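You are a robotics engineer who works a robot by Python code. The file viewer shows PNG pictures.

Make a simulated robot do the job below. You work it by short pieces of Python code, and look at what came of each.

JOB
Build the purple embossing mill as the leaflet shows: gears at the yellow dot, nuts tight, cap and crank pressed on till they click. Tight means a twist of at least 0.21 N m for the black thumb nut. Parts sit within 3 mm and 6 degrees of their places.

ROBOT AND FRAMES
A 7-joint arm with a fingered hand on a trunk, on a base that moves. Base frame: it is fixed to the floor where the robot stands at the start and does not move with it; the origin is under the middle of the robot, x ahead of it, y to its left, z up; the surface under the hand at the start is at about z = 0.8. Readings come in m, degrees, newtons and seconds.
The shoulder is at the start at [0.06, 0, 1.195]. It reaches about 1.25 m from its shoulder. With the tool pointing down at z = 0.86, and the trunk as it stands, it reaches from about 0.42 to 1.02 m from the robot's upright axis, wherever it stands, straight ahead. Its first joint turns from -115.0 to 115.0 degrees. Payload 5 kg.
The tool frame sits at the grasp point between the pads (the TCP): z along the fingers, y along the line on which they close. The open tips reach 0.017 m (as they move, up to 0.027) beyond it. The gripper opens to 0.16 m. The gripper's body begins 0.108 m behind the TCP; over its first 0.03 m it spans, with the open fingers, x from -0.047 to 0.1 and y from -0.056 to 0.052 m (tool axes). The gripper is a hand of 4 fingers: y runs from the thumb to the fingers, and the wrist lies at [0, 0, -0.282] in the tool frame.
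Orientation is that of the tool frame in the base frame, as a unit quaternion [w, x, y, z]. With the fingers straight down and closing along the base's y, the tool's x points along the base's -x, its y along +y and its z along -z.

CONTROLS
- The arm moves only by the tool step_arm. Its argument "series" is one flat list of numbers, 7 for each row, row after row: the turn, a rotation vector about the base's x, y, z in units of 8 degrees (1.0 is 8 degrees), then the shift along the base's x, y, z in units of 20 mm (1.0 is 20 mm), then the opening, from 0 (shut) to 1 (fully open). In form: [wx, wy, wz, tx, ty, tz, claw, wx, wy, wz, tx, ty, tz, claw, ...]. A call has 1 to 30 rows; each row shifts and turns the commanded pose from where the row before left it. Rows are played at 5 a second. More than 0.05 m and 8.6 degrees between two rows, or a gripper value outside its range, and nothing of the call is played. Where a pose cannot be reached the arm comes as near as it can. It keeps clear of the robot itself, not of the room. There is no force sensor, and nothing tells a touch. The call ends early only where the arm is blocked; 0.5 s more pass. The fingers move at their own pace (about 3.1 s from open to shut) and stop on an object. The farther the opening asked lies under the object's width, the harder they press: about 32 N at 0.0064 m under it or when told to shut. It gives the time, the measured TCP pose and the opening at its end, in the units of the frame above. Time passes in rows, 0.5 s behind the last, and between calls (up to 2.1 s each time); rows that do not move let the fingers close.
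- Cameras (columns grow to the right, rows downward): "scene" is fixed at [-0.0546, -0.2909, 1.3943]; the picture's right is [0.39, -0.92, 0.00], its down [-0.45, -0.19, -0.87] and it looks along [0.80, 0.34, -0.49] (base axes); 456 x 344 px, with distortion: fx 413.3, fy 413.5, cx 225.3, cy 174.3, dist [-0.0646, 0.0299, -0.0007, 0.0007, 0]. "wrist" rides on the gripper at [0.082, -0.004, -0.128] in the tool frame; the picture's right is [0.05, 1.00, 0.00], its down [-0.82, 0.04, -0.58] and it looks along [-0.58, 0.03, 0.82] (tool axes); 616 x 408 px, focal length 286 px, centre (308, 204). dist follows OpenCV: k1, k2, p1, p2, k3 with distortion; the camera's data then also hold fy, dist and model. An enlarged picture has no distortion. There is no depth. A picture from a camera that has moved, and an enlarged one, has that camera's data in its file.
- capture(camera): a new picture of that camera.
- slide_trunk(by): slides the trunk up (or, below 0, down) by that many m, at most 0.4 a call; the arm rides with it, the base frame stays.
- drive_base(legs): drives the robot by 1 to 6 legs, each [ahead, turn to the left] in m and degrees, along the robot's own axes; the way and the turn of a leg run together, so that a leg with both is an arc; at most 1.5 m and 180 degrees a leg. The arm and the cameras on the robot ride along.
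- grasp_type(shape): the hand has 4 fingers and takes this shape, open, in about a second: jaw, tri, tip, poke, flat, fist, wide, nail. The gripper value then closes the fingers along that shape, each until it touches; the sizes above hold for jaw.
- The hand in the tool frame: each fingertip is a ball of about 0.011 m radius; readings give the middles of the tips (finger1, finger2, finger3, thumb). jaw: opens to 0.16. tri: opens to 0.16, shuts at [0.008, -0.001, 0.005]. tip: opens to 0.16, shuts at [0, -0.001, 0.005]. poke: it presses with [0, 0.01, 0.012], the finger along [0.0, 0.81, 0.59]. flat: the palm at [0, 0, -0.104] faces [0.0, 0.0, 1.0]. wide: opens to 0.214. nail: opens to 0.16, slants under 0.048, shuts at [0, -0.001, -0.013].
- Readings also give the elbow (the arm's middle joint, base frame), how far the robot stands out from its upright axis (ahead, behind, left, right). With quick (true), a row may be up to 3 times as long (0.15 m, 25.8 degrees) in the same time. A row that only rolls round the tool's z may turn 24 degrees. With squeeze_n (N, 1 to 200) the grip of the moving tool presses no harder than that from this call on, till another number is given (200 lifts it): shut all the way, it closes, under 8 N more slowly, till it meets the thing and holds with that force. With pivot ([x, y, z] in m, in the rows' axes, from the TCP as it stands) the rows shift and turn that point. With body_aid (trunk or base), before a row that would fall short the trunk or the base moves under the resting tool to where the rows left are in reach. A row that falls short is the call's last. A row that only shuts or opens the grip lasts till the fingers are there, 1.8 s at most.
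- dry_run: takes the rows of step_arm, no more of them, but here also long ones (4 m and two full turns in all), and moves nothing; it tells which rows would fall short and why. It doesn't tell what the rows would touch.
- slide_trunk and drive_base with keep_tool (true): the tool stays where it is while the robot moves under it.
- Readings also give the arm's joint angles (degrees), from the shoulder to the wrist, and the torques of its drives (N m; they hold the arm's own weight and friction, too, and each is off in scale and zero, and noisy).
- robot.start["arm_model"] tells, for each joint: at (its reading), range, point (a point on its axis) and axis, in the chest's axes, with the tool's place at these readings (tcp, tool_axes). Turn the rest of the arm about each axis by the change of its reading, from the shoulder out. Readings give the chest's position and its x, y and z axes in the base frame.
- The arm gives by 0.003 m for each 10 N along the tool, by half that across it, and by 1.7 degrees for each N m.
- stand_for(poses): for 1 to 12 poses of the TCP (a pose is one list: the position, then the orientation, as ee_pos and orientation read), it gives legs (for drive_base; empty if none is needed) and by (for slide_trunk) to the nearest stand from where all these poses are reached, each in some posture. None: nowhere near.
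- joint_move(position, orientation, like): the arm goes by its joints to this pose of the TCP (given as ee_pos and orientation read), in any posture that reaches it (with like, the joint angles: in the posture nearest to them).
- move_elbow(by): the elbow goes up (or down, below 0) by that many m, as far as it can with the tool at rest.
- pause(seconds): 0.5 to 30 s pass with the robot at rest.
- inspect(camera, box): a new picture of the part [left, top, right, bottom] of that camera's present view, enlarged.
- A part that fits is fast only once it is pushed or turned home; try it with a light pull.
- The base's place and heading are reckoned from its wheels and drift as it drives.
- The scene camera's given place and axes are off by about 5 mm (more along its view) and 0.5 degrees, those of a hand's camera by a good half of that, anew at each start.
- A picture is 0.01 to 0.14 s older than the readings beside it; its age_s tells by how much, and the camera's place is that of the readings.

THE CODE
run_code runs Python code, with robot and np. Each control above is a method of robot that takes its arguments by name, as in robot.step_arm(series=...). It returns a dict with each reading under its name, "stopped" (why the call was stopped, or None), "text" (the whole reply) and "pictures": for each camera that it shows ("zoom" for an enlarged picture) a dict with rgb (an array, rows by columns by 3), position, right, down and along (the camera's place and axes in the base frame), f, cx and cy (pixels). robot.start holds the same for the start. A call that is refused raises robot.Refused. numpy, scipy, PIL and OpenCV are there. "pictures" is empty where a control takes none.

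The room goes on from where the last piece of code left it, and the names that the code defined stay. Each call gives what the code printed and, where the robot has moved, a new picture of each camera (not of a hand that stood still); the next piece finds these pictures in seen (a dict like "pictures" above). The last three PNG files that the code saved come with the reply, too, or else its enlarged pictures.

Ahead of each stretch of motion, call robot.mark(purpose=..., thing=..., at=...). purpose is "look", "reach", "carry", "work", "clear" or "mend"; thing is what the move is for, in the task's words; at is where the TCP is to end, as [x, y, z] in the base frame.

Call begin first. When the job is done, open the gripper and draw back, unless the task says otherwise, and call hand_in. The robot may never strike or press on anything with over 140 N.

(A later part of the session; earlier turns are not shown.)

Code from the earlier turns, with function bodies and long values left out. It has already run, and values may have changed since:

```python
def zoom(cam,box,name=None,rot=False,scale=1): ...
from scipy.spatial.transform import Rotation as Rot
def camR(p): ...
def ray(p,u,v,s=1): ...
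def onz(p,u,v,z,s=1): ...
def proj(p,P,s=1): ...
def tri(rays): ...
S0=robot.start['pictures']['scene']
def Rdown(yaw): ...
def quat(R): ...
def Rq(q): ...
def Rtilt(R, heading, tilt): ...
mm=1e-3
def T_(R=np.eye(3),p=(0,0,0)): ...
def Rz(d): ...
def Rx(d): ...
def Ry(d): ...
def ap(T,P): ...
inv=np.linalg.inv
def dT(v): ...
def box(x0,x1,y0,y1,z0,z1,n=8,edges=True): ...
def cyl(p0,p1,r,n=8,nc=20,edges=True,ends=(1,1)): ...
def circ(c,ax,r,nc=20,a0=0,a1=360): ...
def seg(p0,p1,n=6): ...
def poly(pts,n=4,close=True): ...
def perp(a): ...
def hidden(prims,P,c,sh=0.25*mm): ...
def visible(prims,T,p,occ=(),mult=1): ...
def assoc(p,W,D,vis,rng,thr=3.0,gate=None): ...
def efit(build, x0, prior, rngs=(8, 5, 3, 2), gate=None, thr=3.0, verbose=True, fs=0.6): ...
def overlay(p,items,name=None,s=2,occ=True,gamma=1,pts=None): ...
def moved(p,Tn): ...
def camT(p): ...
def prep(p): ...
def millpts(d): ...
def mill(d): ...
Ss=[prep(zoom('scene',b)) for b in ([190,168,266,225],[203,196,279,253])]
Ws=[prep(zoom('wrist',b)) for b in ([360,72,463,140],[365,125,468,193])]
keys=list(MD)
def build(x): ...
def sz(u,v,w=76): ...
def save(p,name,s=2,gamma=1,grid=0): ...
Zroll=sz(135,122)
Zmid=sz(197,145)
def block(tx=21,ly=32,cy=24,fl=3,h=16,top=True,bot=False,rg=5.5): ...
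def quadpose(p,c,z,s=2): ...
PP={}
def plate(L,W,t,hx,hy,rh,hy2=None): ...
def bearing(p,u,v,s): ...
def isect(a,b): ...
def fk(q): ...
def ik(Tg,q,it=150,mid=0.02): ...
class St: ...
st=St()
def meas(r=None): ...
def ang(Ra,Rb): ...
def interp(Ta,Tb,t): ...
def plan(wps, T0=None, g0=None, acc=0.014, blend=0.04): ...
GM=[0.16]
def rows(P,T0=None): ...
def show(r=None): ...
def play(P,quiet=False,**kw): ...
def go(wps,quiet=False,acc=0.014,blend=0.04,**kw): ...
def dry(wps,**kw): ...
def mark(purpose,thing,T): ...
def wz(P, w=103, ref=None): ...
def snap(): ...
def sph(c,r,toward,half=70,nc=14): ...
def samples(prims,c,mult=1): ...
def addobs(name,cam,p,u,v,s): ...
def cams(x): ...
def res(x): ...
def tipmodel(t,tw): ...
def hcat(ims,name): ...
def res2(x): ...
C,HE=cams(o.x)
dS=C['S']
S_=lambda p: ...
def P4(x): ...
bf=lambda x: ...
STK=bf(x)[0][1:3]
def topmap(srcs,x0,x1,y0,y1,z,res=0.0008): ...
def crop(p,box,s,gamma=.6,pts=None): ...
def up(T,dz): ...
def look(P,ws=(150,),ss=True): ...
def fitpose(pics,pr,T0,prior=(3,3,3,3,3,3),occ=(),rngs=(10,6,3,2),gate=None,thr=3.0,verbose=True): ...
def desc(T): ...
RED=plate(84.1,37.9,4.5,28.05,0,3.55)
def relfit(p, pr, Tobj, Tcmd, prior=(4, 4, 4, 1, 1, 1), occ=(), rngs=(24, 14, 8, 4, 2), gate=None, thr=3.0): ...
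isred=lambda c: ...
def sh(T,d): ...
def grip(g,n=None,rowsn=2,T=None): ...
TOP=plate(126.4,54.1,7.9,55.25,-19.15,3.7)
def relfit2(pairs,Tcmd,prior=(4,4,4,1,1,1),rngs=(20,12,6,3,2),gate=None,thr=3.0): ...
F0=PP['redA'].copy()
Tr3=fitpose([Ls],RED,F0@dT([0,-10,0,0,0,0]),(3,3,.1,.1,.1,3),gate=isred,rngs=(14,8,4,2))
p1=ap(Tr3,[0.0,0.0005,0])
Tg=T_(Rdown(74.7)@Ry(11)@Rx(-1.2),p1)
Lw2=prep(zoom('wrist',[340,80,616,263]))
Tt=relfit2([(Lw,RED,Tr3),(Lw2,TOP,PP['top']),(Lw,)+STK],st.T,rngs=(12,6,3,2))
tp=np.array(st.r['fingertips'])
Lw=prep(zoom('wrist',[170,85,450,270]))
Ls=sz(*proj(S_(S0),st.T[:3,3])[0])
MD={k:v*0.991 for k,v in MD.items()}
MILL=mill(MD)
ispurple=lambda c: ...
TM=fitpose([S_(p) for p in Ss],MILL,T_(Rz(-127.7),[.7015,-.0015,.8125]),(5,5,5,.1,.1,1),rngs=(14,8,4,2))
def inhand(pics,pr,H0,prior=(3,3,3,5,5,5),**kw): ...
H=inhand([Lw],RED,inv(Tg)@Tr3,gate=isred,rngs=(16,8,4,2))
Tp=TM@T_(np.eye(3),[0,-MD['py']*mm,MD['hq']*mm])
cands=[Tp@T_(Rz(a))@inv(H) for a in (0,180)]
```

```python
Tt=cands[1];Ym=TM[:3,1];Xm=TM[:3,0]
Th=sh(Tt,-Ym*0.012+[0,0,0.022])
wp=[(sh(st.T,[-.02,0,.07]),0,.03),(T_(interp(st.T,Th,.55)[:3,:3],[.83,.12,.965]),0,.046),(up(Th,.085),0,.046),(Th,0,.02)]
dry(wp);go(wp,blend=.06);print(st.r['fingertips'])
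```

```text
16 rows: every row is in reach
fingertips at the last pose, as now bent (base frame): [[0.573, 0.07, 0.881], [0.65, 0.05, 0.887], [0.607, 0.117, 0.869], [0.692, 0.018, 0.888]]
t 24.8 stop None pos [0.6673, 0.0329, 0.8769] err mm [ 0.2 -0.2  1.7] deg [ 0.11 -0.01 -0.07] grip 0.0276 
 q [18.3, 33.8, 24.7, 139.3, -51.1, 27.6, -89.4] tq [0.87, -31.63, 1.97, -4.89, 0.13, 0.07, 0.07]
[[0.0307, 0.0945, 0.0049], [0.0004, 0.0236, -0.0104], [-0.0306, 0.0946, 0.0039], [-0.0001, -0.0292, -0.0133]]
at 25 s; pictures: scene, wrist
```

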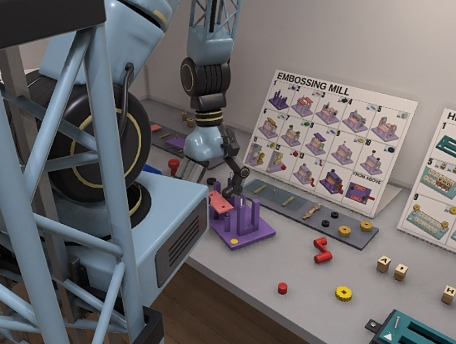

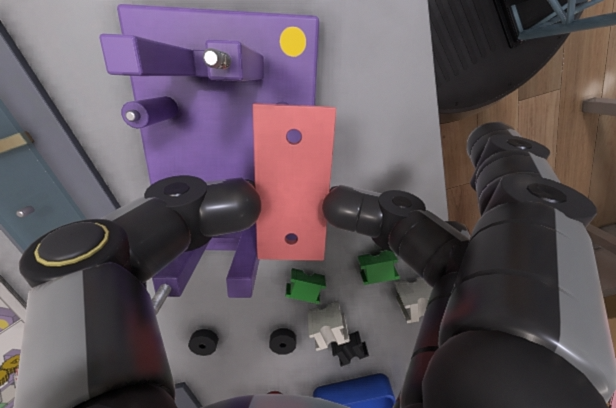

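```python
W3=dict(C=st.T.copy(),a=prep(zoom('wrist',[90,0,340,165])),b=prep(zoom('wrist',[110,150,360,315])),pl=prep(zoom('wrist',[170,95,430,267])))
S3=sz(222,205)
H=inhand([W3['pl']],RED,H,gate=isred,rngs=(8,4,2));print('in hand',desc(H))
def handocc(tips=None):
    t=np.array(st.r['fingertips'] if tips is None else tips)*1000;pr=[]
    for i,(r,sg) in enumerate(((12,1),(12,1),(12,1),(14,-1))):
        c=t[i];kn=np.array([c[0],sg*38,-108.]);mid=(c+kn)/2+np.array([0,sg*1,0])*max(0,(128-np.linalg.norm(c-kn)))*1.5
        d=(c-mid)/np.linalg.norm(c-mid)
        pr+=[cyl(c+d*r*.8,mid,r+3,edges=False),cyl(mid,kn,r+4,edges=False)]
    return pr
Tc=W3['C']
def bfm(x):
    T=T_(Rz(x[3]),np.array(x[:3])*mm);d=dict(zip(keys,x[22:]));pr=mill(d);Tt=Tc@dT(x[4:10]);oc=[(RED,Tt@H),(handocc(),Tt)]
    Sx=dS@dT(x[10:16]);W0x=C['W0']@dT(x[16:22])
    return [(moved(p,Sx),pr,T,()) for p in Ss]+[(moved(W3[k],Tt@HE),pr,T,oc) for k in 'ab']+[(moved(p,W0x),pr,T,()) for p in Ws]+[(moved(S3,Sx),RED,Tt@H,[(pr,T)]+oc[1:])]
# coarse tool pose first
Tt=relfit([W3['a'],W3['b']],MILL,TM,Tc,prior=(6,6,6,.5,.5,.5),gate=ispurple,occ=[(RED,Tc@H)],rngs=(30,18,10,5,3));d0=inv(Tc)@Tt
x0=np.r_[TM[:3,3]/mm,-127.53,d0[:3,3]/mm,np.degrees(Rot.from_matrix(d0[:3,:3]).as_rotvec()),np.zeros(12),[MD[k] for k in keys]]
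overlay(moved(W3['a'],Tt@HE),[(MILL,TM),(RED,Tt@H)],'a.png',s=1.5,gamma=.7);overlay(S3,[(MILL,TM),(RED,Tt@H)],'b.png',s=2,gamma=.7)
```

```text
n [115] med|r| 0.41 inl 0.87
 d [ 0.2   0.01 -0.29  0.2  -0.06 -0.  ] sd [0.05 0.05 0.22 0.73 0.3  0.09]
in hand p [ 1.06 -1.66  3.09] rpy [178.94  11.45 179.47]
n [181, 75] med|r| 0.68 inl 0.65
 tool dev [-3.36 -3.54  1.11 -0.14 -0.39 -0.17] sd [0.04 0.05 0.09 0.04 0.05 0.03]
at 25 s; pictures: a.png, b.png
```

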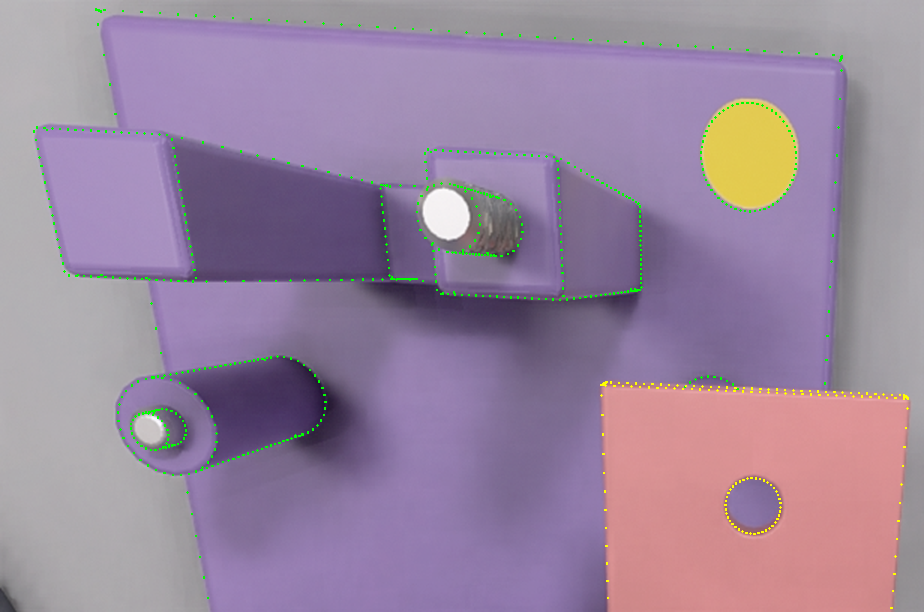

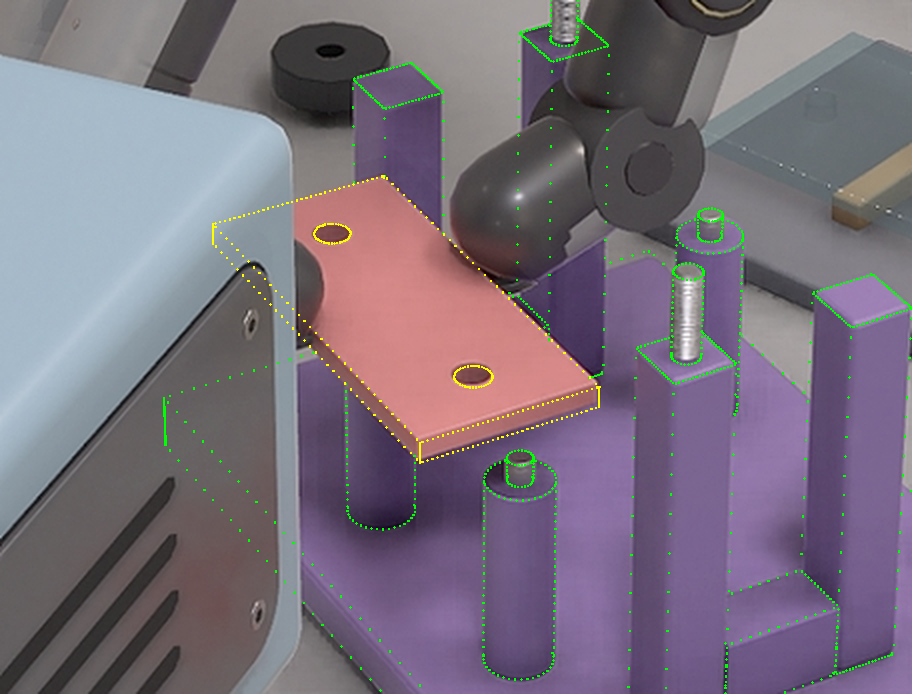

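```python
# the start pose's offset is re-found for the new mill pose first
w0=efit(lambda x:[(moved(p,C['W0']@dT(x)),MILL,TM,()) for p in Ws],np.zeros(6),[8,8,8,.5,.5,.5],rngs=(30,18,10,5,3))[0];print(w0)
x0[16:22]=w0
pri=[3,3,3,.5]+[3]*3+[.5]*3+[3]*3+[.2]*3+[4]*3+[.4]*3+[1.5]*len(keys)
pri[22+keys.index('px')]=0.3
x,sd=efit(bfm,x0,pri,rngs=(5,3,2));print(x[:22].round(2));print({k:round(float(v),2) for k,v in zip(keys,x[22:])})
B=bfm(x);overlay(B[2][0],[B[2][1:3]],'a.png',s=1.5,gamma=.7);xj=x.copy()
```

```text
n [265, 314] med|r| 0.54 inl 0.71
[ 1.1936  1.5969  6.7643 -0.0096  0.0588 -0.1599]
n [379, 407, 201, 63, 264, 298, 94] med|r| 0.46 inl 0.82
[ 707.8     0.63  807.89 -127.57   -4.49   -3.7     1.3    -0.05   -0.14   -0.01    0.26    1.04   -1.9     0.06   -0.02    0.02    0.88    3.37
    5.26    0.14   -0.     -0.16]
{'L': 170.17, 'W': 118.69, 'T': 13.1, 'cx': 55.26, 'cy': 19.24, 'a': 13.52, 'b': 13.37, 'H': 79.75, 'sill': 15.89, 'hs': 97.61, 'rs': 2.85, 'px': 28.18, 'py': 38.3, 'rp': 6.93, 'hq': 42.01, 'hp': 46.85, 'rpin': 2.67, 'dx': 70.5, 'dy': 44.35, 'rd': 8.05}
at 25 s; pictures: a.png
```

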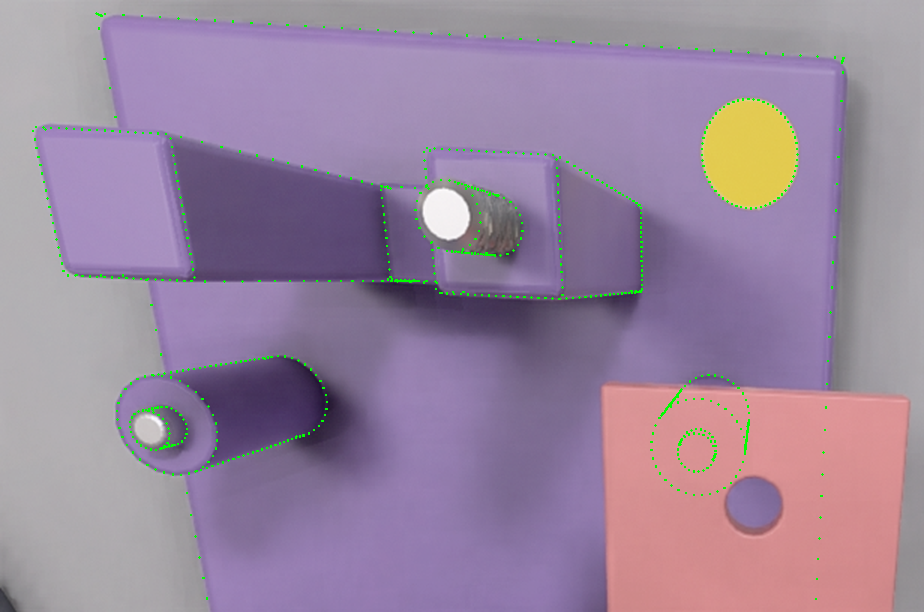

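```python
MD={k:float(v) for k,v in zip(keys,xj[22:])};MILL=mill(MD)
Tm_=T_(Rz(xj[3]),xj[:3]*mm);G=Tc@inv(Tc@dT(xj[4:10]))
TM=G@Tm_;SinM=inv(Tm_)@dS@dT(xj[10:16]);print('mill in commanded frame',desc(TM))
TM=T_(Rz(np.degrees(np.arctan2(TM[1,0],TM[0,0]))),TM[:3,3]);TM0=TM.copy()
I4=np.eye(4)
PLACED=[]   # (name, prims, pose in mill frame)
def wzoomM(Pm,w,rel):
    return wz(np.array(Pm)*mm,w,moved(st.w,rel@HE))
def szM(Pm,w=76):
    return moved(sz(*proj(moved(S0,SinM),np.array(Pm)*mm)[0],w=w),SinM)
def locate(held=None,views=(((55,0,45),260),((-45,0,45),260)),rngs=(14,8,4,2),gate=ispurple,prior=(3,3,3,.4,.4,.4),name=None,extra=()):
    global TM
    snap();rel=inv(TM)@st.T;pics=[wzoomM(P,w,rel) for P,w in views]
    def bf(x):
        Tt=rel@dT(x);oc=[(pr,T) for n,pr,T in PLACED]+[(handocc(),Tt)]+([(held[0],Tt@held[1])] if held else [])
        return [(moved(p,Tt@HE),MILL,I4,oc) for p in pics]
    x,sd=efit(bf,np.zeros(6),prior,rngs=rngs,gate=gate);print(' tool dev',x.round(2),'sd',sd.round(2))
    rel=rel@dT(x);TM=st.T@inv(rel);st.rel=rel;st.pics=[moved(p,rel@HE) for p in pics]
    if name: overlay(st.pics[0],[(MILL,I4)]+([(held[0],rel@held[1])] if held else [])+[(pr,T) for n,pr,T in PLACED],name,s=1.3,gamma=.7)
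    return rel
def seatT(x,y,z,yaw=0): return T_(Rz(yaw),np.array([x,y,z])*mm)
def tool_for(Tpart,H): return TM@Tpart@inv(H)
SEAT=seatT(0,-MD['py'],MD['hq'],180)
print(desc(tool_for(SEAT,H)))
go([(tool_for(up(SEAT,.014),H),0,.008),(tool_for(up(SEAT,.0065),H),0,.004)],blend=.005)
Lw=prep(zoom('wrist',[170,95,430,267]));H=inhand([Lw],RED,H,gate=isred,rngs=(8,4,2))
rel=locate((RED,H));print('plate',desc(rel@H),'seat',desc(SEAT))
overlay(moved(Lw,rel@HE),[(MILL,I4),(RED,rel@H)],'a.png',s=1.5,gamma=.7,occ=False);overlay(szM((0,-30,45)),[(MILL,I4),(RED,rel@H)],'b.png',gamma=.7)
```

```text
mill in commanded frame p [702.32  -0.55 810.18] rpy [   0.05   -0.14 -127.57]
p [671.71  25.1  855.03] rpy [ 179.02  -11.46 -127.89]
t 26.1 stop None pos [0.6715, 0.025, 0.8631] err mm [-0.2 -0.1  1.6] deg [ 0.2  -0.08  0.08] grip 0.0276 
 q [17.6, 35.7, 22.5, 138.5, -53.4, 26.3, -88.5] tq [0.95, -32.63, 1.33, -5.19, 0.03, -0.01, 0.15]
n [115] med|r| 0.38 inl 0.87
 d [ 0.   -0.03  0.01 -0.38  0.03 -0.03] sd [0.05 0.05 0.22 0.71 0.29 0.09]
n [194, 72] med|r| 0.57 inl 0.73
 tool dev [ 0.26 -0.82  0.83 -0.19 -0.17 -0.12] sd [0.03 0.03 0.07 0.04 0.03 0.03]
plate p [  0.41 -37.47  47.74] rpy [  -0.18   -0.15 -179.96] seat p [  0.   -38.3   42.01] rpy [  0.   0. 180.]
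at 26 s; pictures: scene, wrist, a.png, b.png
```

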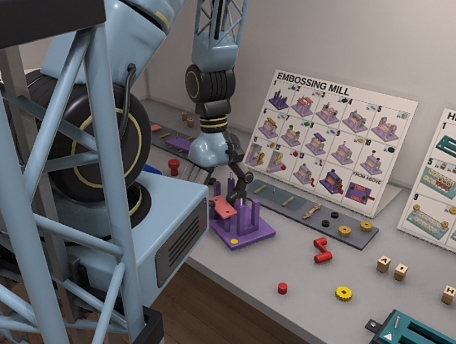

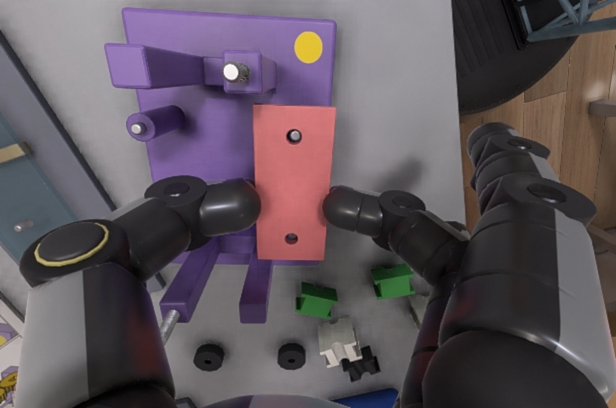

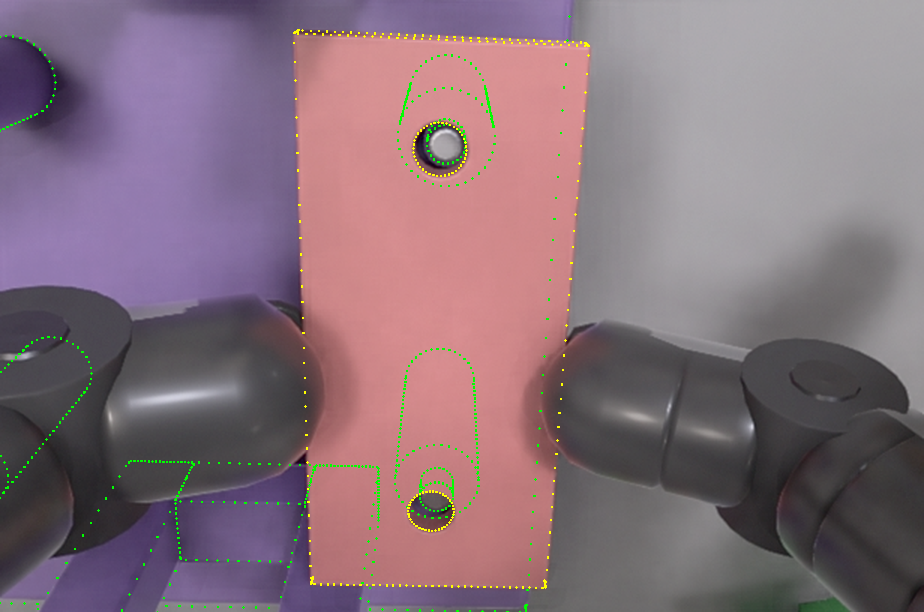

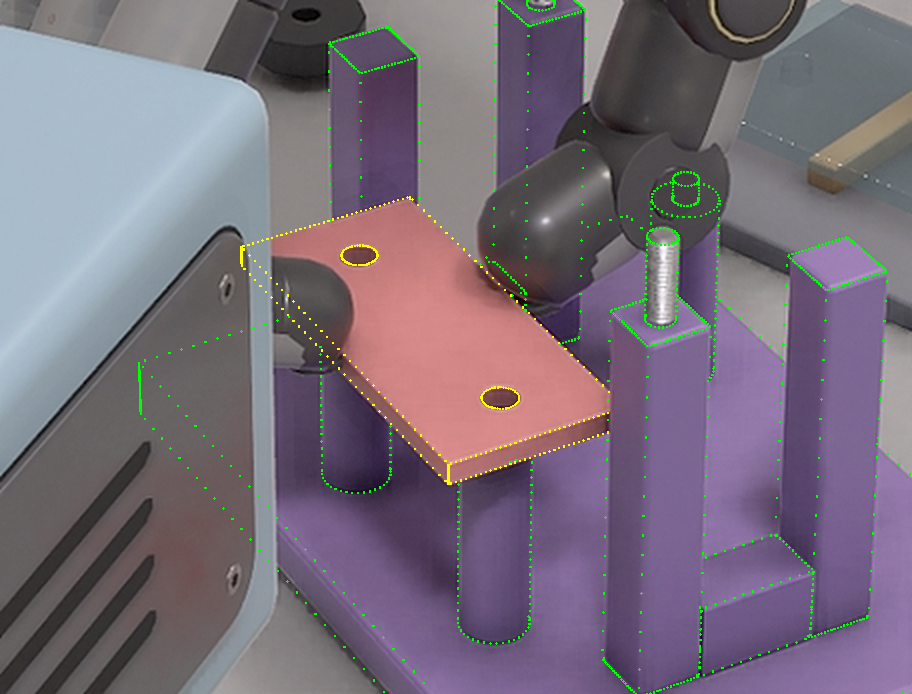

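```python
go([(tool_for(up(SEAT,.0055),H),0,.002),(tool_for(up(SEAT,-.0003),H),0,.003)],blend=.0005)
Lw=prep(zoom('wrist',[170,95,430,267]));H=inhand([Lw],RED,H,gate=isred,rngs=(8,4,2))
TMk=TM.copy();rel=locate((RED,H));print('plate',desc(rel@H),'seat',desc(SEAT))
overlay(moved(Lw,rel@HE),[(MILL,I4),(RED,rel@H)],'a.png',s=1.2,gamma=.7)
```

```text
t 27.0 stop None pos [0.6709, 0.0265, 0.8589] err mm [-0.4  0.6  3.4] deg [ 0.21 -0.31  0.12] grip 0.0275 
 q [16.8, 36.3, 21.7, 138.5, -54.3, 25.6, -87.5] tq [0.72, -31.5, 0.81, -4.76, 0.02, 0.09, 0.22]
n [115] med|r| 0.41 inl 0.82
 d [ 0.05  0.07  0.21  0.36 -0.31  0.07] sd [0.06 0.06 0.23 0.71 0.3  0.09]
n [192, 72] med|r| 0.49 inl 0.76
 tool dev [ 0.4  -0.06 -0.62  0.16 -0.23 -0.04] sd [0.03 0.03 0.07 0.04 0.03 0.03]
plate p [  0.2  -38.29  42.59] rpy [   0.21   -0.54 -179.86] seat p [  0.   -38.3   42.01] rpy [  0.   0. 180.]
at 27 s; pictures: scene, wrist, a.png
```

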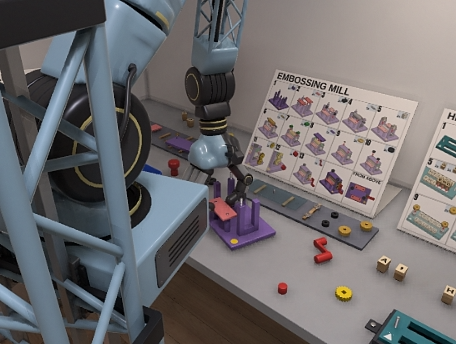

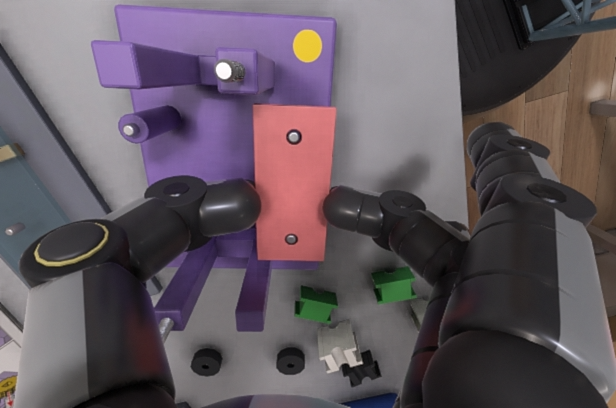

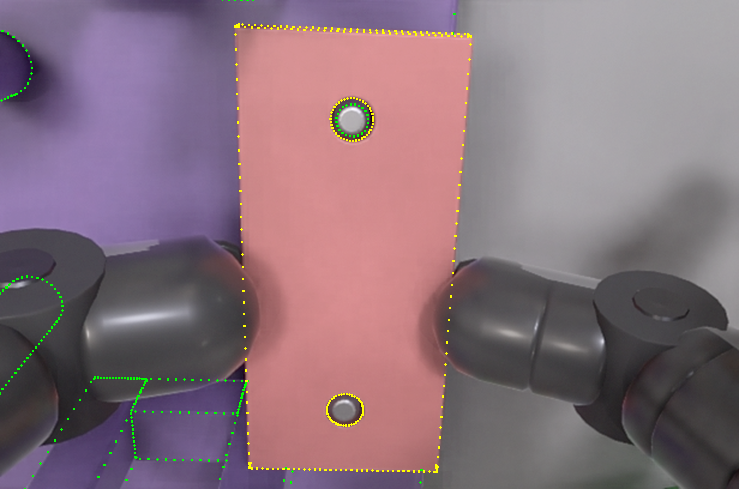

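```python
TM=TMk
PLACED.append(('redA',RED,SEAT))
mark('clear','red plate',up(st.T,.11))
grip(0.044,rowsn=1)
go([(up(st.T,.03),0.046,.015),(T_(Rdown(135),st.T[:3,3]+[0.015,0.02,.11]),0.07,.04)])
def shape(s):
    r=robot.grasp_type(shape=s);st.r=r;GM[0]=0.214 if s=='wide' else 0.16;st.g=GM[0];return r
S_=lambda p:moved(p,TM0@SinM)
RedB0=fitpose([moved(Zroll,dS)],RED,T_(Rz(-23),[1.085,0.484,0.811]),(8,8,.5,.1,.1,3),gate=isred,rngs=(20,10,5,2));print(desc(RedB0))
Tpre=T_(Rdown(67),RedB0[:3,3]+[0,0,0.06])
mark('reach','red plate',RedB0[:3,3])
shape('jaw')
wp=[(T_(Rdown(90),[.95,.31,.985]),0.10,.046),(up(Tpre,.04),0.07,.04),(Tpre,0.062,.02)]
dry(wp);go(wp,blend=.08)
```

```text
t 28.5 stop None pos [0.6716, 0.0265, 0.8566] err mm [0.3 0.6 1.1] deg [ 0.21 -0.31  0.12] grip 0.046 
 q [16.8, 36.3, 21.6, 138.5, -54.4, 25.6, -87.4] tq [2.02, -32.69, 0.82, -4.33, 0.13, 0.06, 0.13]
 tips [0.0002, 0.0325, -0.0113] [-0.0004, -0.0342, -0.0145]
t 30.2 stop None pos [0.6886, 0.0467, 0.9658] err mm [2.3 0.8 0.3] deg [-0.23 -0.34 -0.08] grip 0.0706 
 q [35.2, 20.9, 39.3, 141.7, -32.8, 25.2, -102.8] tq [0.75, -24.98, 1.82, -8.69, 0.06, -0.32, 0.17]
n [136] med|r| 0.16 inl 0.96
 d [ 0.27 -5.79 -0.19  0.01 -0.02 -0.54] sd [0.61 0.95 0.47 0.1  0.09 0.35]
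p [1082.99  478.56  810.81] rpy [  0.01  -0.02 -23.54]
18 rows: every row is in reach
fingertips at the last pose, as now bent (base frame): [[1.092, 0.575, 0.866], [1.118, 0.561, 0.865], [1.147, 0.551, 0.866], [1.048, 0.395, 0.867]]
t 35.2 stop None pos [1.0841, 0.4786, 0.8729] err mm [1.1 0.  2.1] deg [-0.09  0.14  0.04] grip 0.0615 
 q [-21.0, 69.3, 19.4, 51.2, -20.6, 62.2, -29.3] tq [1.02, -59.52, 2.62, -14.54, 0.03, -0.39, 0.24]
at 35 s; pictures: scene, wrist
```

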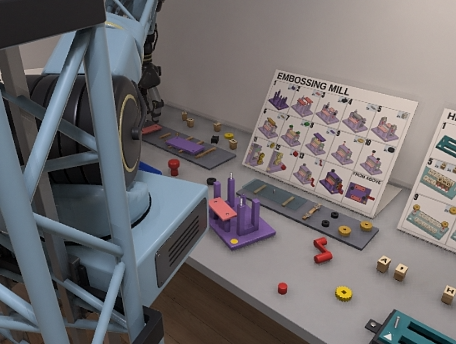

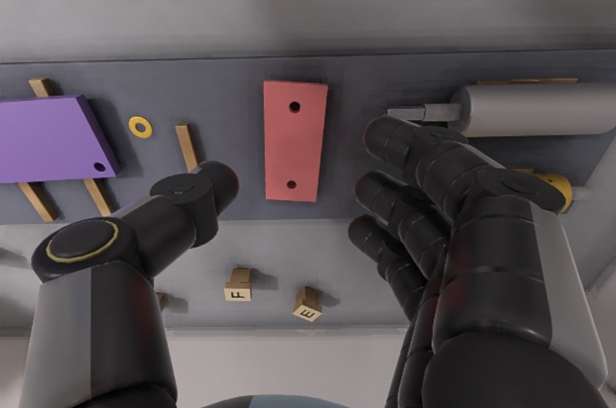

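```python
W4=dict(C=st.T.copy(),pl=prep(zoom('wrist',[195,70,395,202])),roll=prep(zoom('wrist',[376,40,616,199])),left=prep(zoom('wrist',[0,60,240,219])),full=robot.capture(camera='wrist')['pictures']['wrist'])
Tc=W4['C'];tips=np.array(st.r['fingertips']);print(tips)
bf=lambda x:[(moved(Zroll,dS),RED,P4(x),()),(moved(W4['pl'],Tc@dT(np.r_[x[4:7],0,0,0])@HE),RED,P4(x),())]
x,sd=efit(bf,np.r_[RedB0[:3,3]/mm,-23.5,0,0,0],[5,5,5,2,2,2,2],rngs=(20,10,5,2),gate=isred);print(x)
RedBs=P4(x);T4=Tc@dT(np.r_[x[4:7],0,0,0])
RedB=fitpose([moved(W4['pl'],Tc@HE)],RED,RedBs,(4,4,4,2,2,2),gate=isred);print(desc(RedB))
def roller(Lb=88,r=15,l1=22,l2=22,ls=27,rs=5,sq=8,spin=0):
    pr=[cyl((-Lb/2,0,0),(Lb/2,0,0),r,n=14,nc=28),cyl((-Lb/2-l1,0,0),(-Lb/2,0,0),rs,n=4,nc=10,ends=(1,1)),cyl((Lb/2,0,0),(Lb/2+l2,0,0),rs,n=5,nc=10),box(Lb/2+l2,Lb/2+l2+ls,-sq/2,sq/2,-sq/2,sq/2,n=6)]
    return pr
bf=lambda x:[(p,roller(x[5],x[6],22,x[7],x[8],x[9],x[10]),P4(x)@T_(Rx(x[4])),()) for p in (moved(Zroll,dS),moved(W4['roll'],T4@HE))]
x0=[1104,620,820,-108,0,88,15,22,25,5,8]
B=bf(x0);overlay(B[0][0],[B[0][1:3]],'a.png',gamma=.7);overlay(B[1][0],[B[1][1:3]],'b.png',s=1.5,gamma=.7)
for a,b in (((439,397),(388.5,113.5)),((350,360),(462,111))): print(tri([ray(moved(Zroll,dS),*a,2),ray(moved(W4['full'],T4@HE),*b)]))
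```

```text
[[ 0.03    0.0415  0.0067]
 [ 0.0004  0.0417  0.0071]
 [-0.0302  0.0436  0.0061]
 [-0.0005 -0.0429  0.0044]]
n [136, 120] med|r| 0.23 inl 0.95
[1081.4401  477.5054  811.6052  -23.7753    0.5456    1.8098    1.0211]
n [104] med|r| 0.44 inl 0.78
 d [ 1.26 -1.46 -0.68  2.28 -1.68  0.03] sd [0.16 0.06 0.42 0.88 0.45 0.08]
p [1082.    475.66  810.92] rpy [  2.28  -1.68 -23.78]
(array([1.0782, 0.542 , 0.8189]), [0.22, 0.22])
(array([1.0926, 0.5847, 0.8184]), [0.68, 0.68])
at 35 s; pictures: a.png, b.png
```

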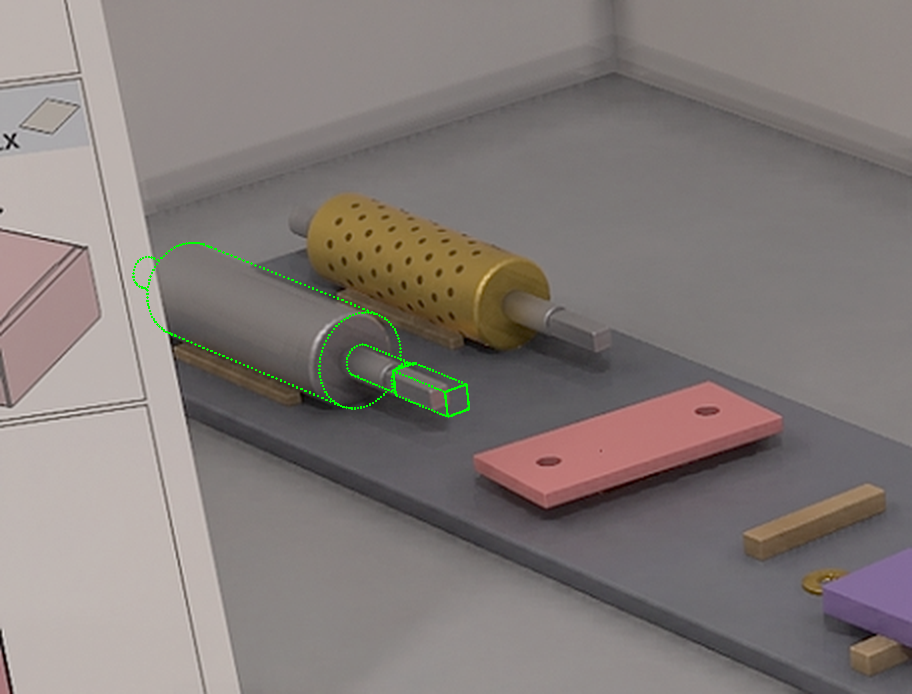

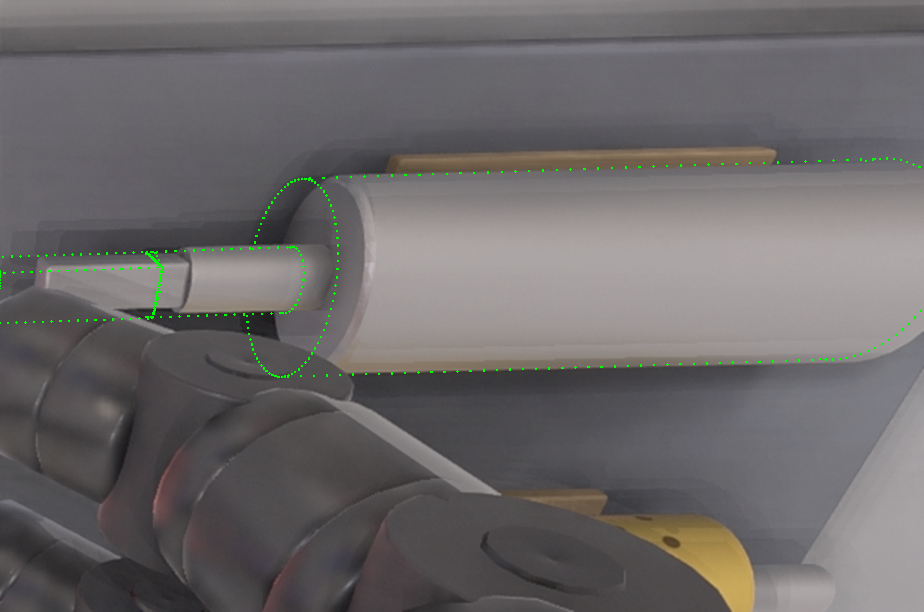

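```python
x0=[1105.5,625,819,-108,0,88,15,22,23,5,7]
x,sd=efit(bf,x0,[4,4,4,2,5,3,1,2,2,1,1],rngs=(10,6,3,2));print('grey',x);xg=x
B=bf(x);PP['grey']=B[0][2]
bf2=lambda x:[(moved(Zroll,dS),roller(x[4],xg[6],x[5],xg[7],xg[8],xg[9],xg[10]),P4([x[0],x[1],xg[2],x[2]])@T_(Rx(x[3])),())]
x,sd=efit(bf2,[1166,606,-108,0,xg[5],22],[6,6,2,5,3,3],rngs=(12,6,3,2));print('yellow',x);B2=bf2(x);PP['yellow']=B2[0][2];xy_=x
overlay(B[0][0],[B[0][1:3],B2[0][1:3]],'a.png',gamma=.7);overlay(B[1][0],[B[1][1:3],B2[0][1:3]],'b.png',s=1.3,gamma=.7)
def washer(ro=7,ri=3.2,t=1.6): return [cyl((0,0,0),(0,0,t),ro,n=1,nc=24),circ((0,0,t),(0,0,1),ri,16)]
P,e=tri([ray(moved(Zmid,dS),84,304,2),ray(moved(W4['full'],T4@HE),140.5,127)]);print(P,e)
bf3=lambda x:[(p,washer(*x[3:]),P4([*x[:3],0]),[(TOP,PP['top'])]) for p in (moved(Zmid,dS),moved(W4['left'],T4@HE))]
x,sd=efit(bf3,[*(P/mm-[0,0,1.6]),7,3.2,1.6],[3,3,3,1,1,1],rngs=(8,4,2));print('washer near',x);PP['wash1']=P4([*x[:3],0]);xw=x
P=onz(moved(Zmid,dS),221,224,x[2]*mm+.0016,2);PP['wash2']=P4([P[0]/mm,P[1]/mm,x[2],0]);print(P)
overlay(moved(W4['left'],T4@HE),[(washer(*xw[3:]),PP['wash1']),(TOP,PP['top'])],'c.png',s=1.3,gamma=.7)
```

```text
n [129, 109] med|r| 0.46 inl 0.82
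grey [1106.3101  625.5983  818.7786 -108.6336    4.6992   91.5636   15.0725   20.8227   22.6514    5.0587    6.8216]
n [148] med|r| 0.34 inl 0.84
yellow [1164.5045  604.3492 -108.2024    3.8858   85.7908   23.3398]
[1.0351 0.3838 0.8061] [0.3, 0.3]
n [15, 50] med|r| 0.07 inl 0.97
washer near [1035.4449  383.0003  804.9336    7.5061    3.2       0.0444]
[1.0987 0.3749 0.8065]
at 35 s; pictures: a.png, b.png, c.png
```

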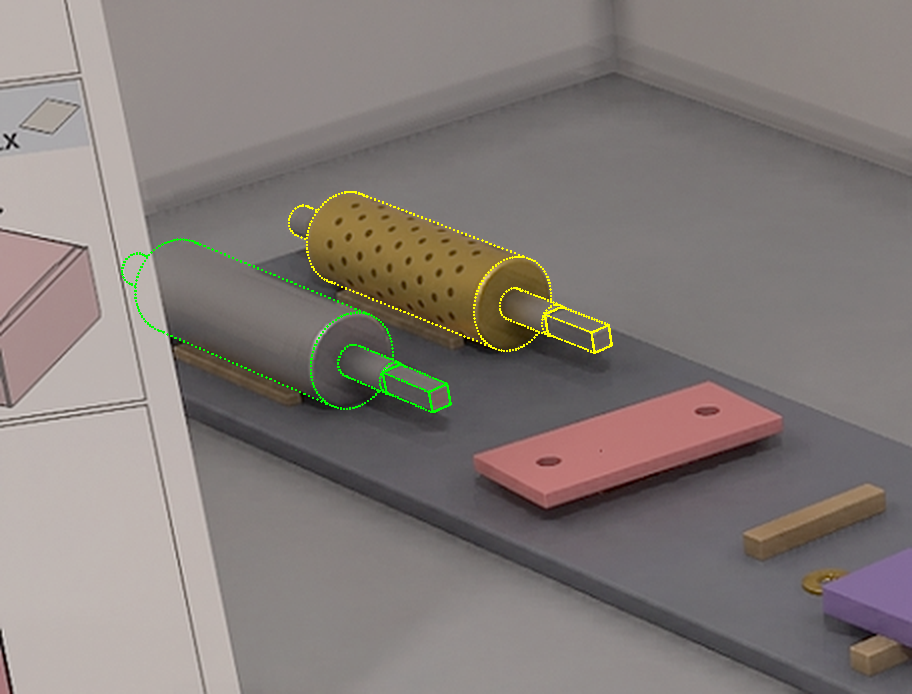

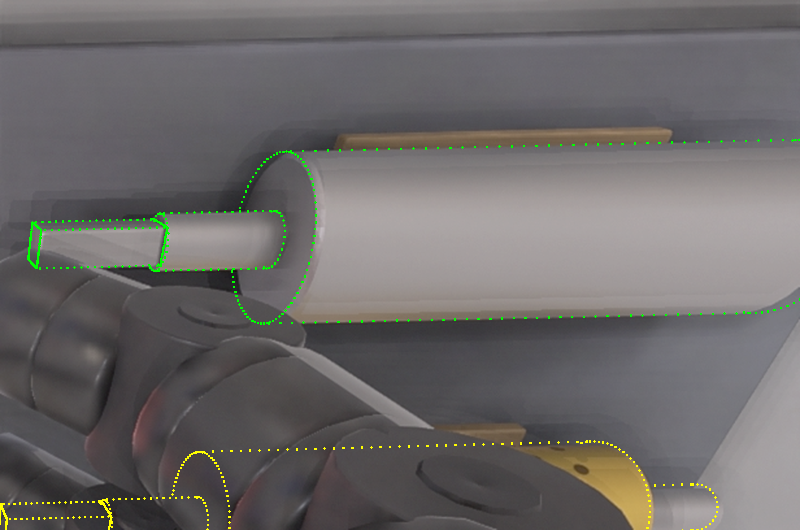

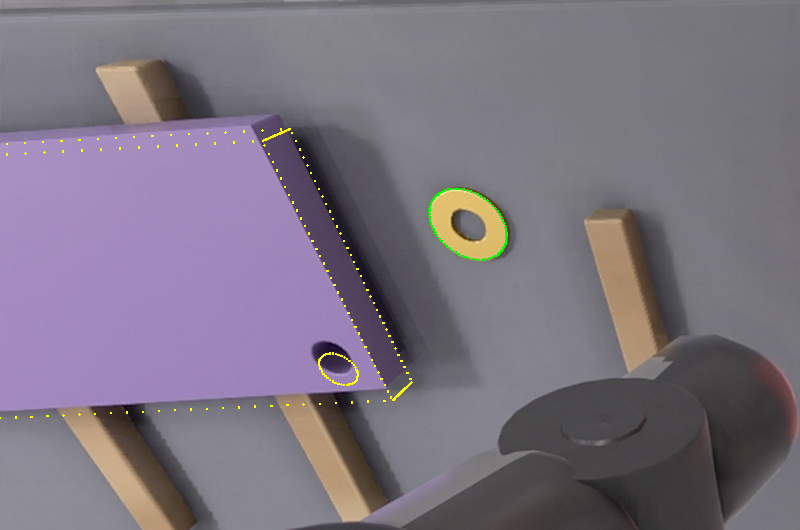

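```python
RedB=fitpose([moved(W4['pl'],Tc@HE)],RED,RedBs,(4,4,4,.2,.2,2),gate=isred);print(desc(RedB))
p=RedB[:3,3].copy();p[2]+=0.0112
Tg=T_(Rdown(66.2),p)
go([(up(Tg,.02),0.049,.015),(Tg,0.049,.006)],blend=.005)
Lw=prep(zoom('wrist',[170,95,430,267]));Rb=fitpose([moved(Lw,st.T@HE)],RED,RedB,(4,4,4,.2,.2,2),gate=isred,rngs=(16,8,4,2))
print('balls in plate frame',ap(inv(Rb)@st.T,st.r['fingertips'])*1000)
```

```text
n [120] med|r| 0.30 inl 0.93
 d [ 0.57 -1.81  1.02  0.01 -0.01 -0.01] sd [0.07 0.04 0.2  0.19 0.15 0.07]
p [1081.24  475.62  812.62] rpy [  0.01  -0.01 -23.79]
t 36.9 stop None pos [1.0813, 0.476, 0.8271] err mm [0.1 0.4 3.3] deg [ 0.22 -0.05  0.03] grip 0.0491 
 q [-21.0, 72.2, 18.7, 51.2, -20.7, 59.2, -28.6] tq [0.98, -55.89, 1.45, -14.28, 0.09, -0.6, 0.0]
n [122] med|r| 0.25 inl 0.94
 d [-0.16  0.28 -1.2  -0.02 -0.04 -0.17] sd [0.08 0.04 0.16 0.19 0.13 0.07]
balls in plate frame [[-30.3282  34.8385   5.2382]
 [  1.1729  34.5232   5.4101]
 [ 30.2719  35.3013   6.4844]
 [  0.9693 -37.2783   8.996 ]]
at 37 s; pictures: scene, wrist, 169_zoom.png
```

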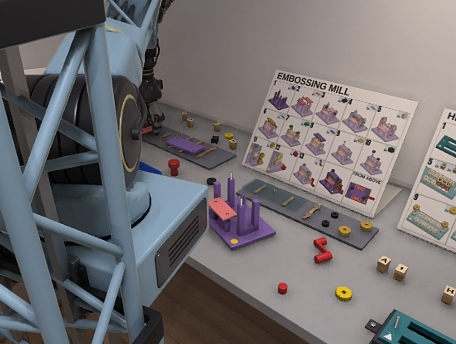

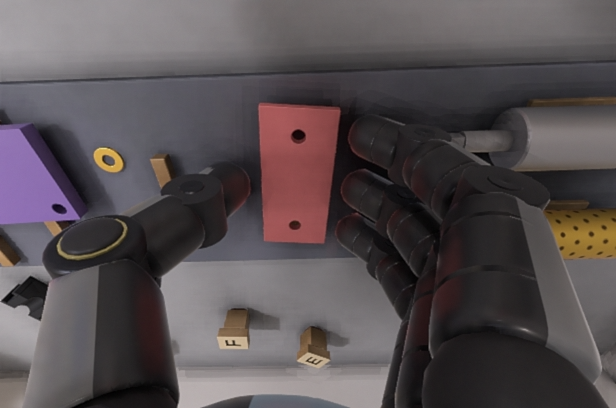

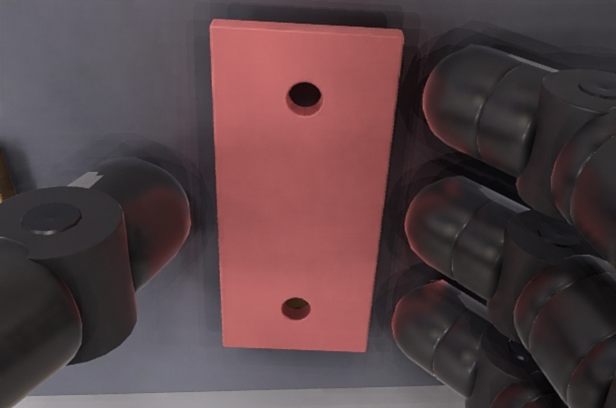

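```python
grip(0,12,rowsn=1,T=up(st.T,.0005)@T_(Rx(-1.0)))
grip(0,12,rowsn=1)
mark('carry','red plate',ap(TM,[0,.0383,.05]))
go([(up(st.T,.025),0,.010)])
Lw=prep(zoom('wrist',[170,95,430,267]));H=inhand([Lw],RED,inv(Tg)@Rb,gate=isred,rngs=(20,12,6,3,2));print(desc(H));print(st.r['fingertips'])
overlay(moved(Lw,HE),[(RED,H)],'a.png',s=1.2,gamma=.7)
```

```text
t 37.6 stop None pos [1.0811, 0.4763, 0.8266] err mm [-0.1  0.7  2.3] deg [-0.24  0.26 -0.1 ] grip 0.039 
 q [-20.7, 71.7, 18.9, 52.3, -20.6, 58.2, -28.5] tq [0.32, -54.9, 2.32, -13.18, 0.26, -0.73, 0.23]
 tips [0.0, 0.0296, 0.0059] [-0.0001, -0.0334, 0.0042]
t 38.3 stop None pos [1.0813, 0.4768, 0.8263] err mm [0.1 1.2 2. ] deg [-0.33  0.4  -0.1 ] grip 0.035 
 q [-20.7, 71.8, 18.9, 52.2, -20.6, 58.3, -28.5] tq [1.04, -57.61, 2.71, -12.93, 0.24, -0.71, 0.17]
 tips [0.0002, 0.026, 0.0054] [-0.0002, -0.0292, 0.0041]
t 39.3 stop None pos [1.0828, 0.4756, 0.8513] err mm [ 1.6 -0.   2. ] deg [-0.04  0.1  -0.21] grip 0.0349 
 q [-20.6, 69.9, 19.1, 52.9, -20.2, 59.2, -28.5] tq [1.23, -57.71, 2.71, -14.69, 0.25, -0.35, 0.13]
n [92] med|r| 0.31 inl 0.78
 d [ 1.76 -2.19 -3.65  0.21 -2.18  0.78] sd [0.16 0.06 0.37 0.7  0.36 0.09]
p [-1.6  -1.92 16.05] rpy [-179.82    2.23  179.38]
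[[0.0298, 0.0256, 0.006], [0.0004, 0.0254, 0.0062], [-0.0301, 0.0259, 0.0051], [0.0, -0.0313, 0.0039]]
at 39 s; pictures: scene, wrist, a.png
```

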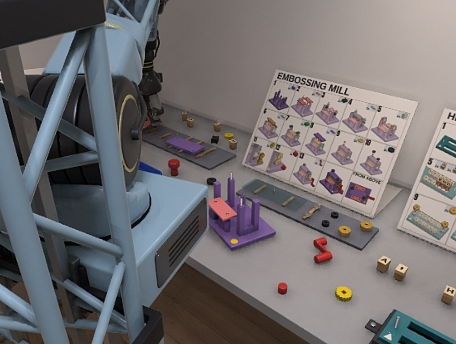

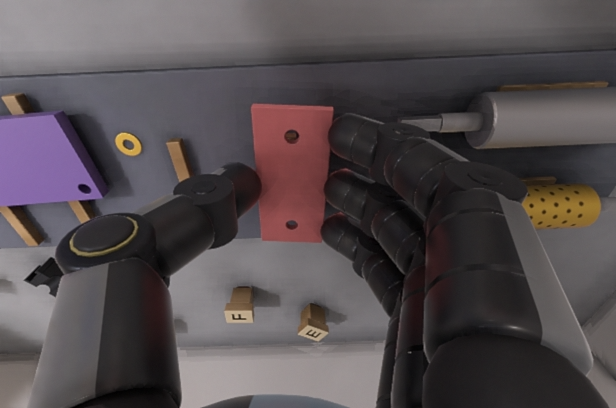

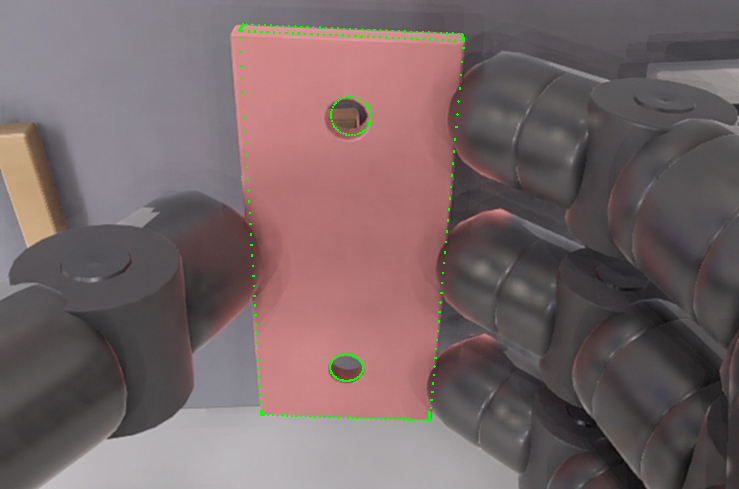

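```python
def score(pics,pr,T,occ=(),gate=None,thr=3.0):
    n=0;m=0
    for p in pics:
        W,D,v=visible(pr,T,p,occ);ok,q,nn,wt=assoc(p,W,D,v,2,thr,gate);uv=proj(p,W);h,w=p['rgb'].shape[:2]
        r=((uv-q)*nn).sum(1);n+=(np.exp(-0.5*(r/0.7)**2)*ok*wt).sum();m+=(v&(uv[:,0]>4)&(uv[:,0]<w-4)&(uv[:,1]>4)&(uv[:,1]<h-4)).sum()
    return n/max(m,1)
def mfit(pics,pr,T0,prior=(3,3,3,3,3,3),n=8,occ=(),gate=None,thr=3.0,rngs=(12,7,4,2),spread=0.7):
    rs=np.random.RandomState(0);best=None
    for i in range(n):
        d=rs.randn(6)*np.array(prior)*spread*(i>0)
        T=fitpose(pics,pr,T0@dT(d),prior,occ,rngs,gate,thr,verbose=False);s=score(pics,pr,T,occ,gate,thr)
        if best is None or s>best[0]: best=(s,T)
    T=fitpose(pics,pr,best[1],prior,occ,(3,2),gate,thr,verbose=False);print(' score %.2f'%score(pics,pr,T,occ,gate,thr),desc(T));return T
def hand(pics,pr,H0,prior=(2.5,2,3,3,3,2),**kw): return mfit([moved(p,HE) for p in pics],pr,H0,prior,**kw)
H=hand([Lw],RED,T_(H[:3,:3],[-.001,-.002,.012]),gate=isred)
overlay(moved(Lw,HE),[(RED,H)],'a.png',s=1.2,gamma=.7)
SEAT=seatT(0,MD['py'],MD['hq'],180);Tt=tool_for(SEAT,H);print(desc(Tt),np.degrees(np.arctan2(Tt[1,1],Tt[0,1])))
```

```text
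score 0.71 p [-0.01 -2.19 12.59] rpy [-179.3    -0.58  178.96]
p [730.32 -21.78 865.79] rpy [-179.11    0.42 -128.67] 141.3257635224928
at 39 s; pictures: a.png
```

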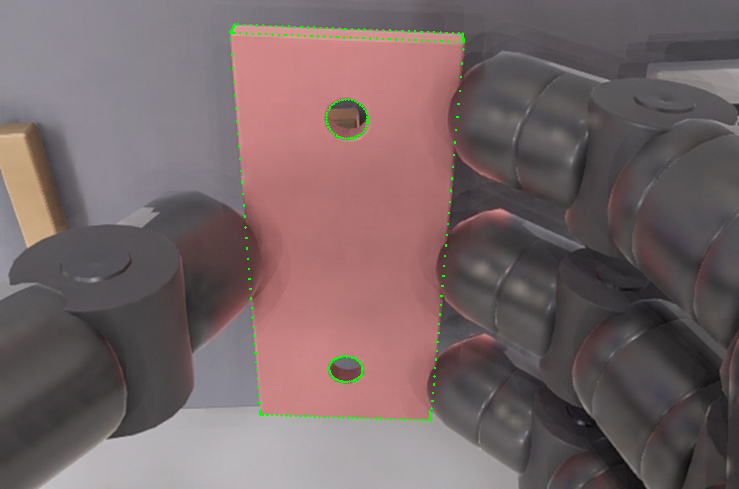

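```python
print([ (l['t'],l['fingertips'][0]) for T,l in st.log if 18<l['t']<29])
Th=up(Tt,.055)
wp=[(sh(st.T,[-.02,-.02,.07]),0,.03),(T_(interp(st.T,Th,.5)[:3,:3],[.90,.20,.99]),0,.046),(up(Th,.05),0,.046),(Th,0,.02)]
dry(wp);go(wp,blend=.06)
Lw=prep(zoom('wrist',[170,95,430,267]));H=inhand([Lw],RED,H,gate=isred,rngs=(6,4,2))
rel=locate((RED,H),views=(((55,-10,45),300),),rngs=(24,14,8,4,2),name='a.png');print('plate',desc(rel@H))
Sh=szM((0,15,130),w=110);overlay(Sh,[(RED,rel@H)],'b.png',gamma=.6,pts=ap(rel,st.r['fingertips']));Shrel=rel.copy();Shtips=np.array(st.r['fingertips'])
```

```text
[(18.4, [0.0304, 0.1247, -0.0157]), (19.9, [0.0299, 0.1209, -0.0126]), (21.2, [0.0299, 0.097, 0.0027]), (24.8, [0.0307, 0.0945, 0.0049]), (26.1, [0.0307, 0.0945, 0.0049]), (27.0, [0.0307, 0.0945, 0.0049]), (28.5, [0.0297, 0.1229, -0.0125])]
19 rows: every row is in reach
fingertips at the last pose, as now bent (base frame): [[0.693, -0.029, 0.915], [0.712, -0.006, 0.916], [0.729, 0.018, 0.916], [0.755, -0.041, 0.919]]
t 43.6 stop None pos [0.7315, -0.0198, 0.9237] err mm [1.2 2.  2.9] deg [0.07 0.24 0.01] grip 0.0 
 q [37.5, 29.4, 33.0, 136.1, -42.5, 23.4, -109.7] tq [0.06, -28.77, 2.8, -6.85, -0.05, -0.42, 0.19]
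numpy/_core/fromnumeric.py:3860: RuntimeWarning: Mean of empty slice.
  return _methods._mean(a, axis=axis, dtype=dtype,
numpy/_core/_methods.py:144: RuntimeWarning: invalid value encountered in scalar divide
  ret = ret.dtype.type(ret / rcount)
n [0] med|r| nan inl nan
 d [0. 0. 0. 0. 0. 0.] sd [3. 3. 3. 5. 5. 5.]
n [206] med|r| 0.52 inl 0.80
 tool dev [-1.61  0.4  -0.85  0.01  0.18  0.09] sd [0.09 0.12 0.26 0.07 0.06 0.08]
plate p [-1.39 38.12 97.87] rpy [ -0.01   0.17 179.91]
at 44 s; pictures: scene, wrist, a.png, b.png
```

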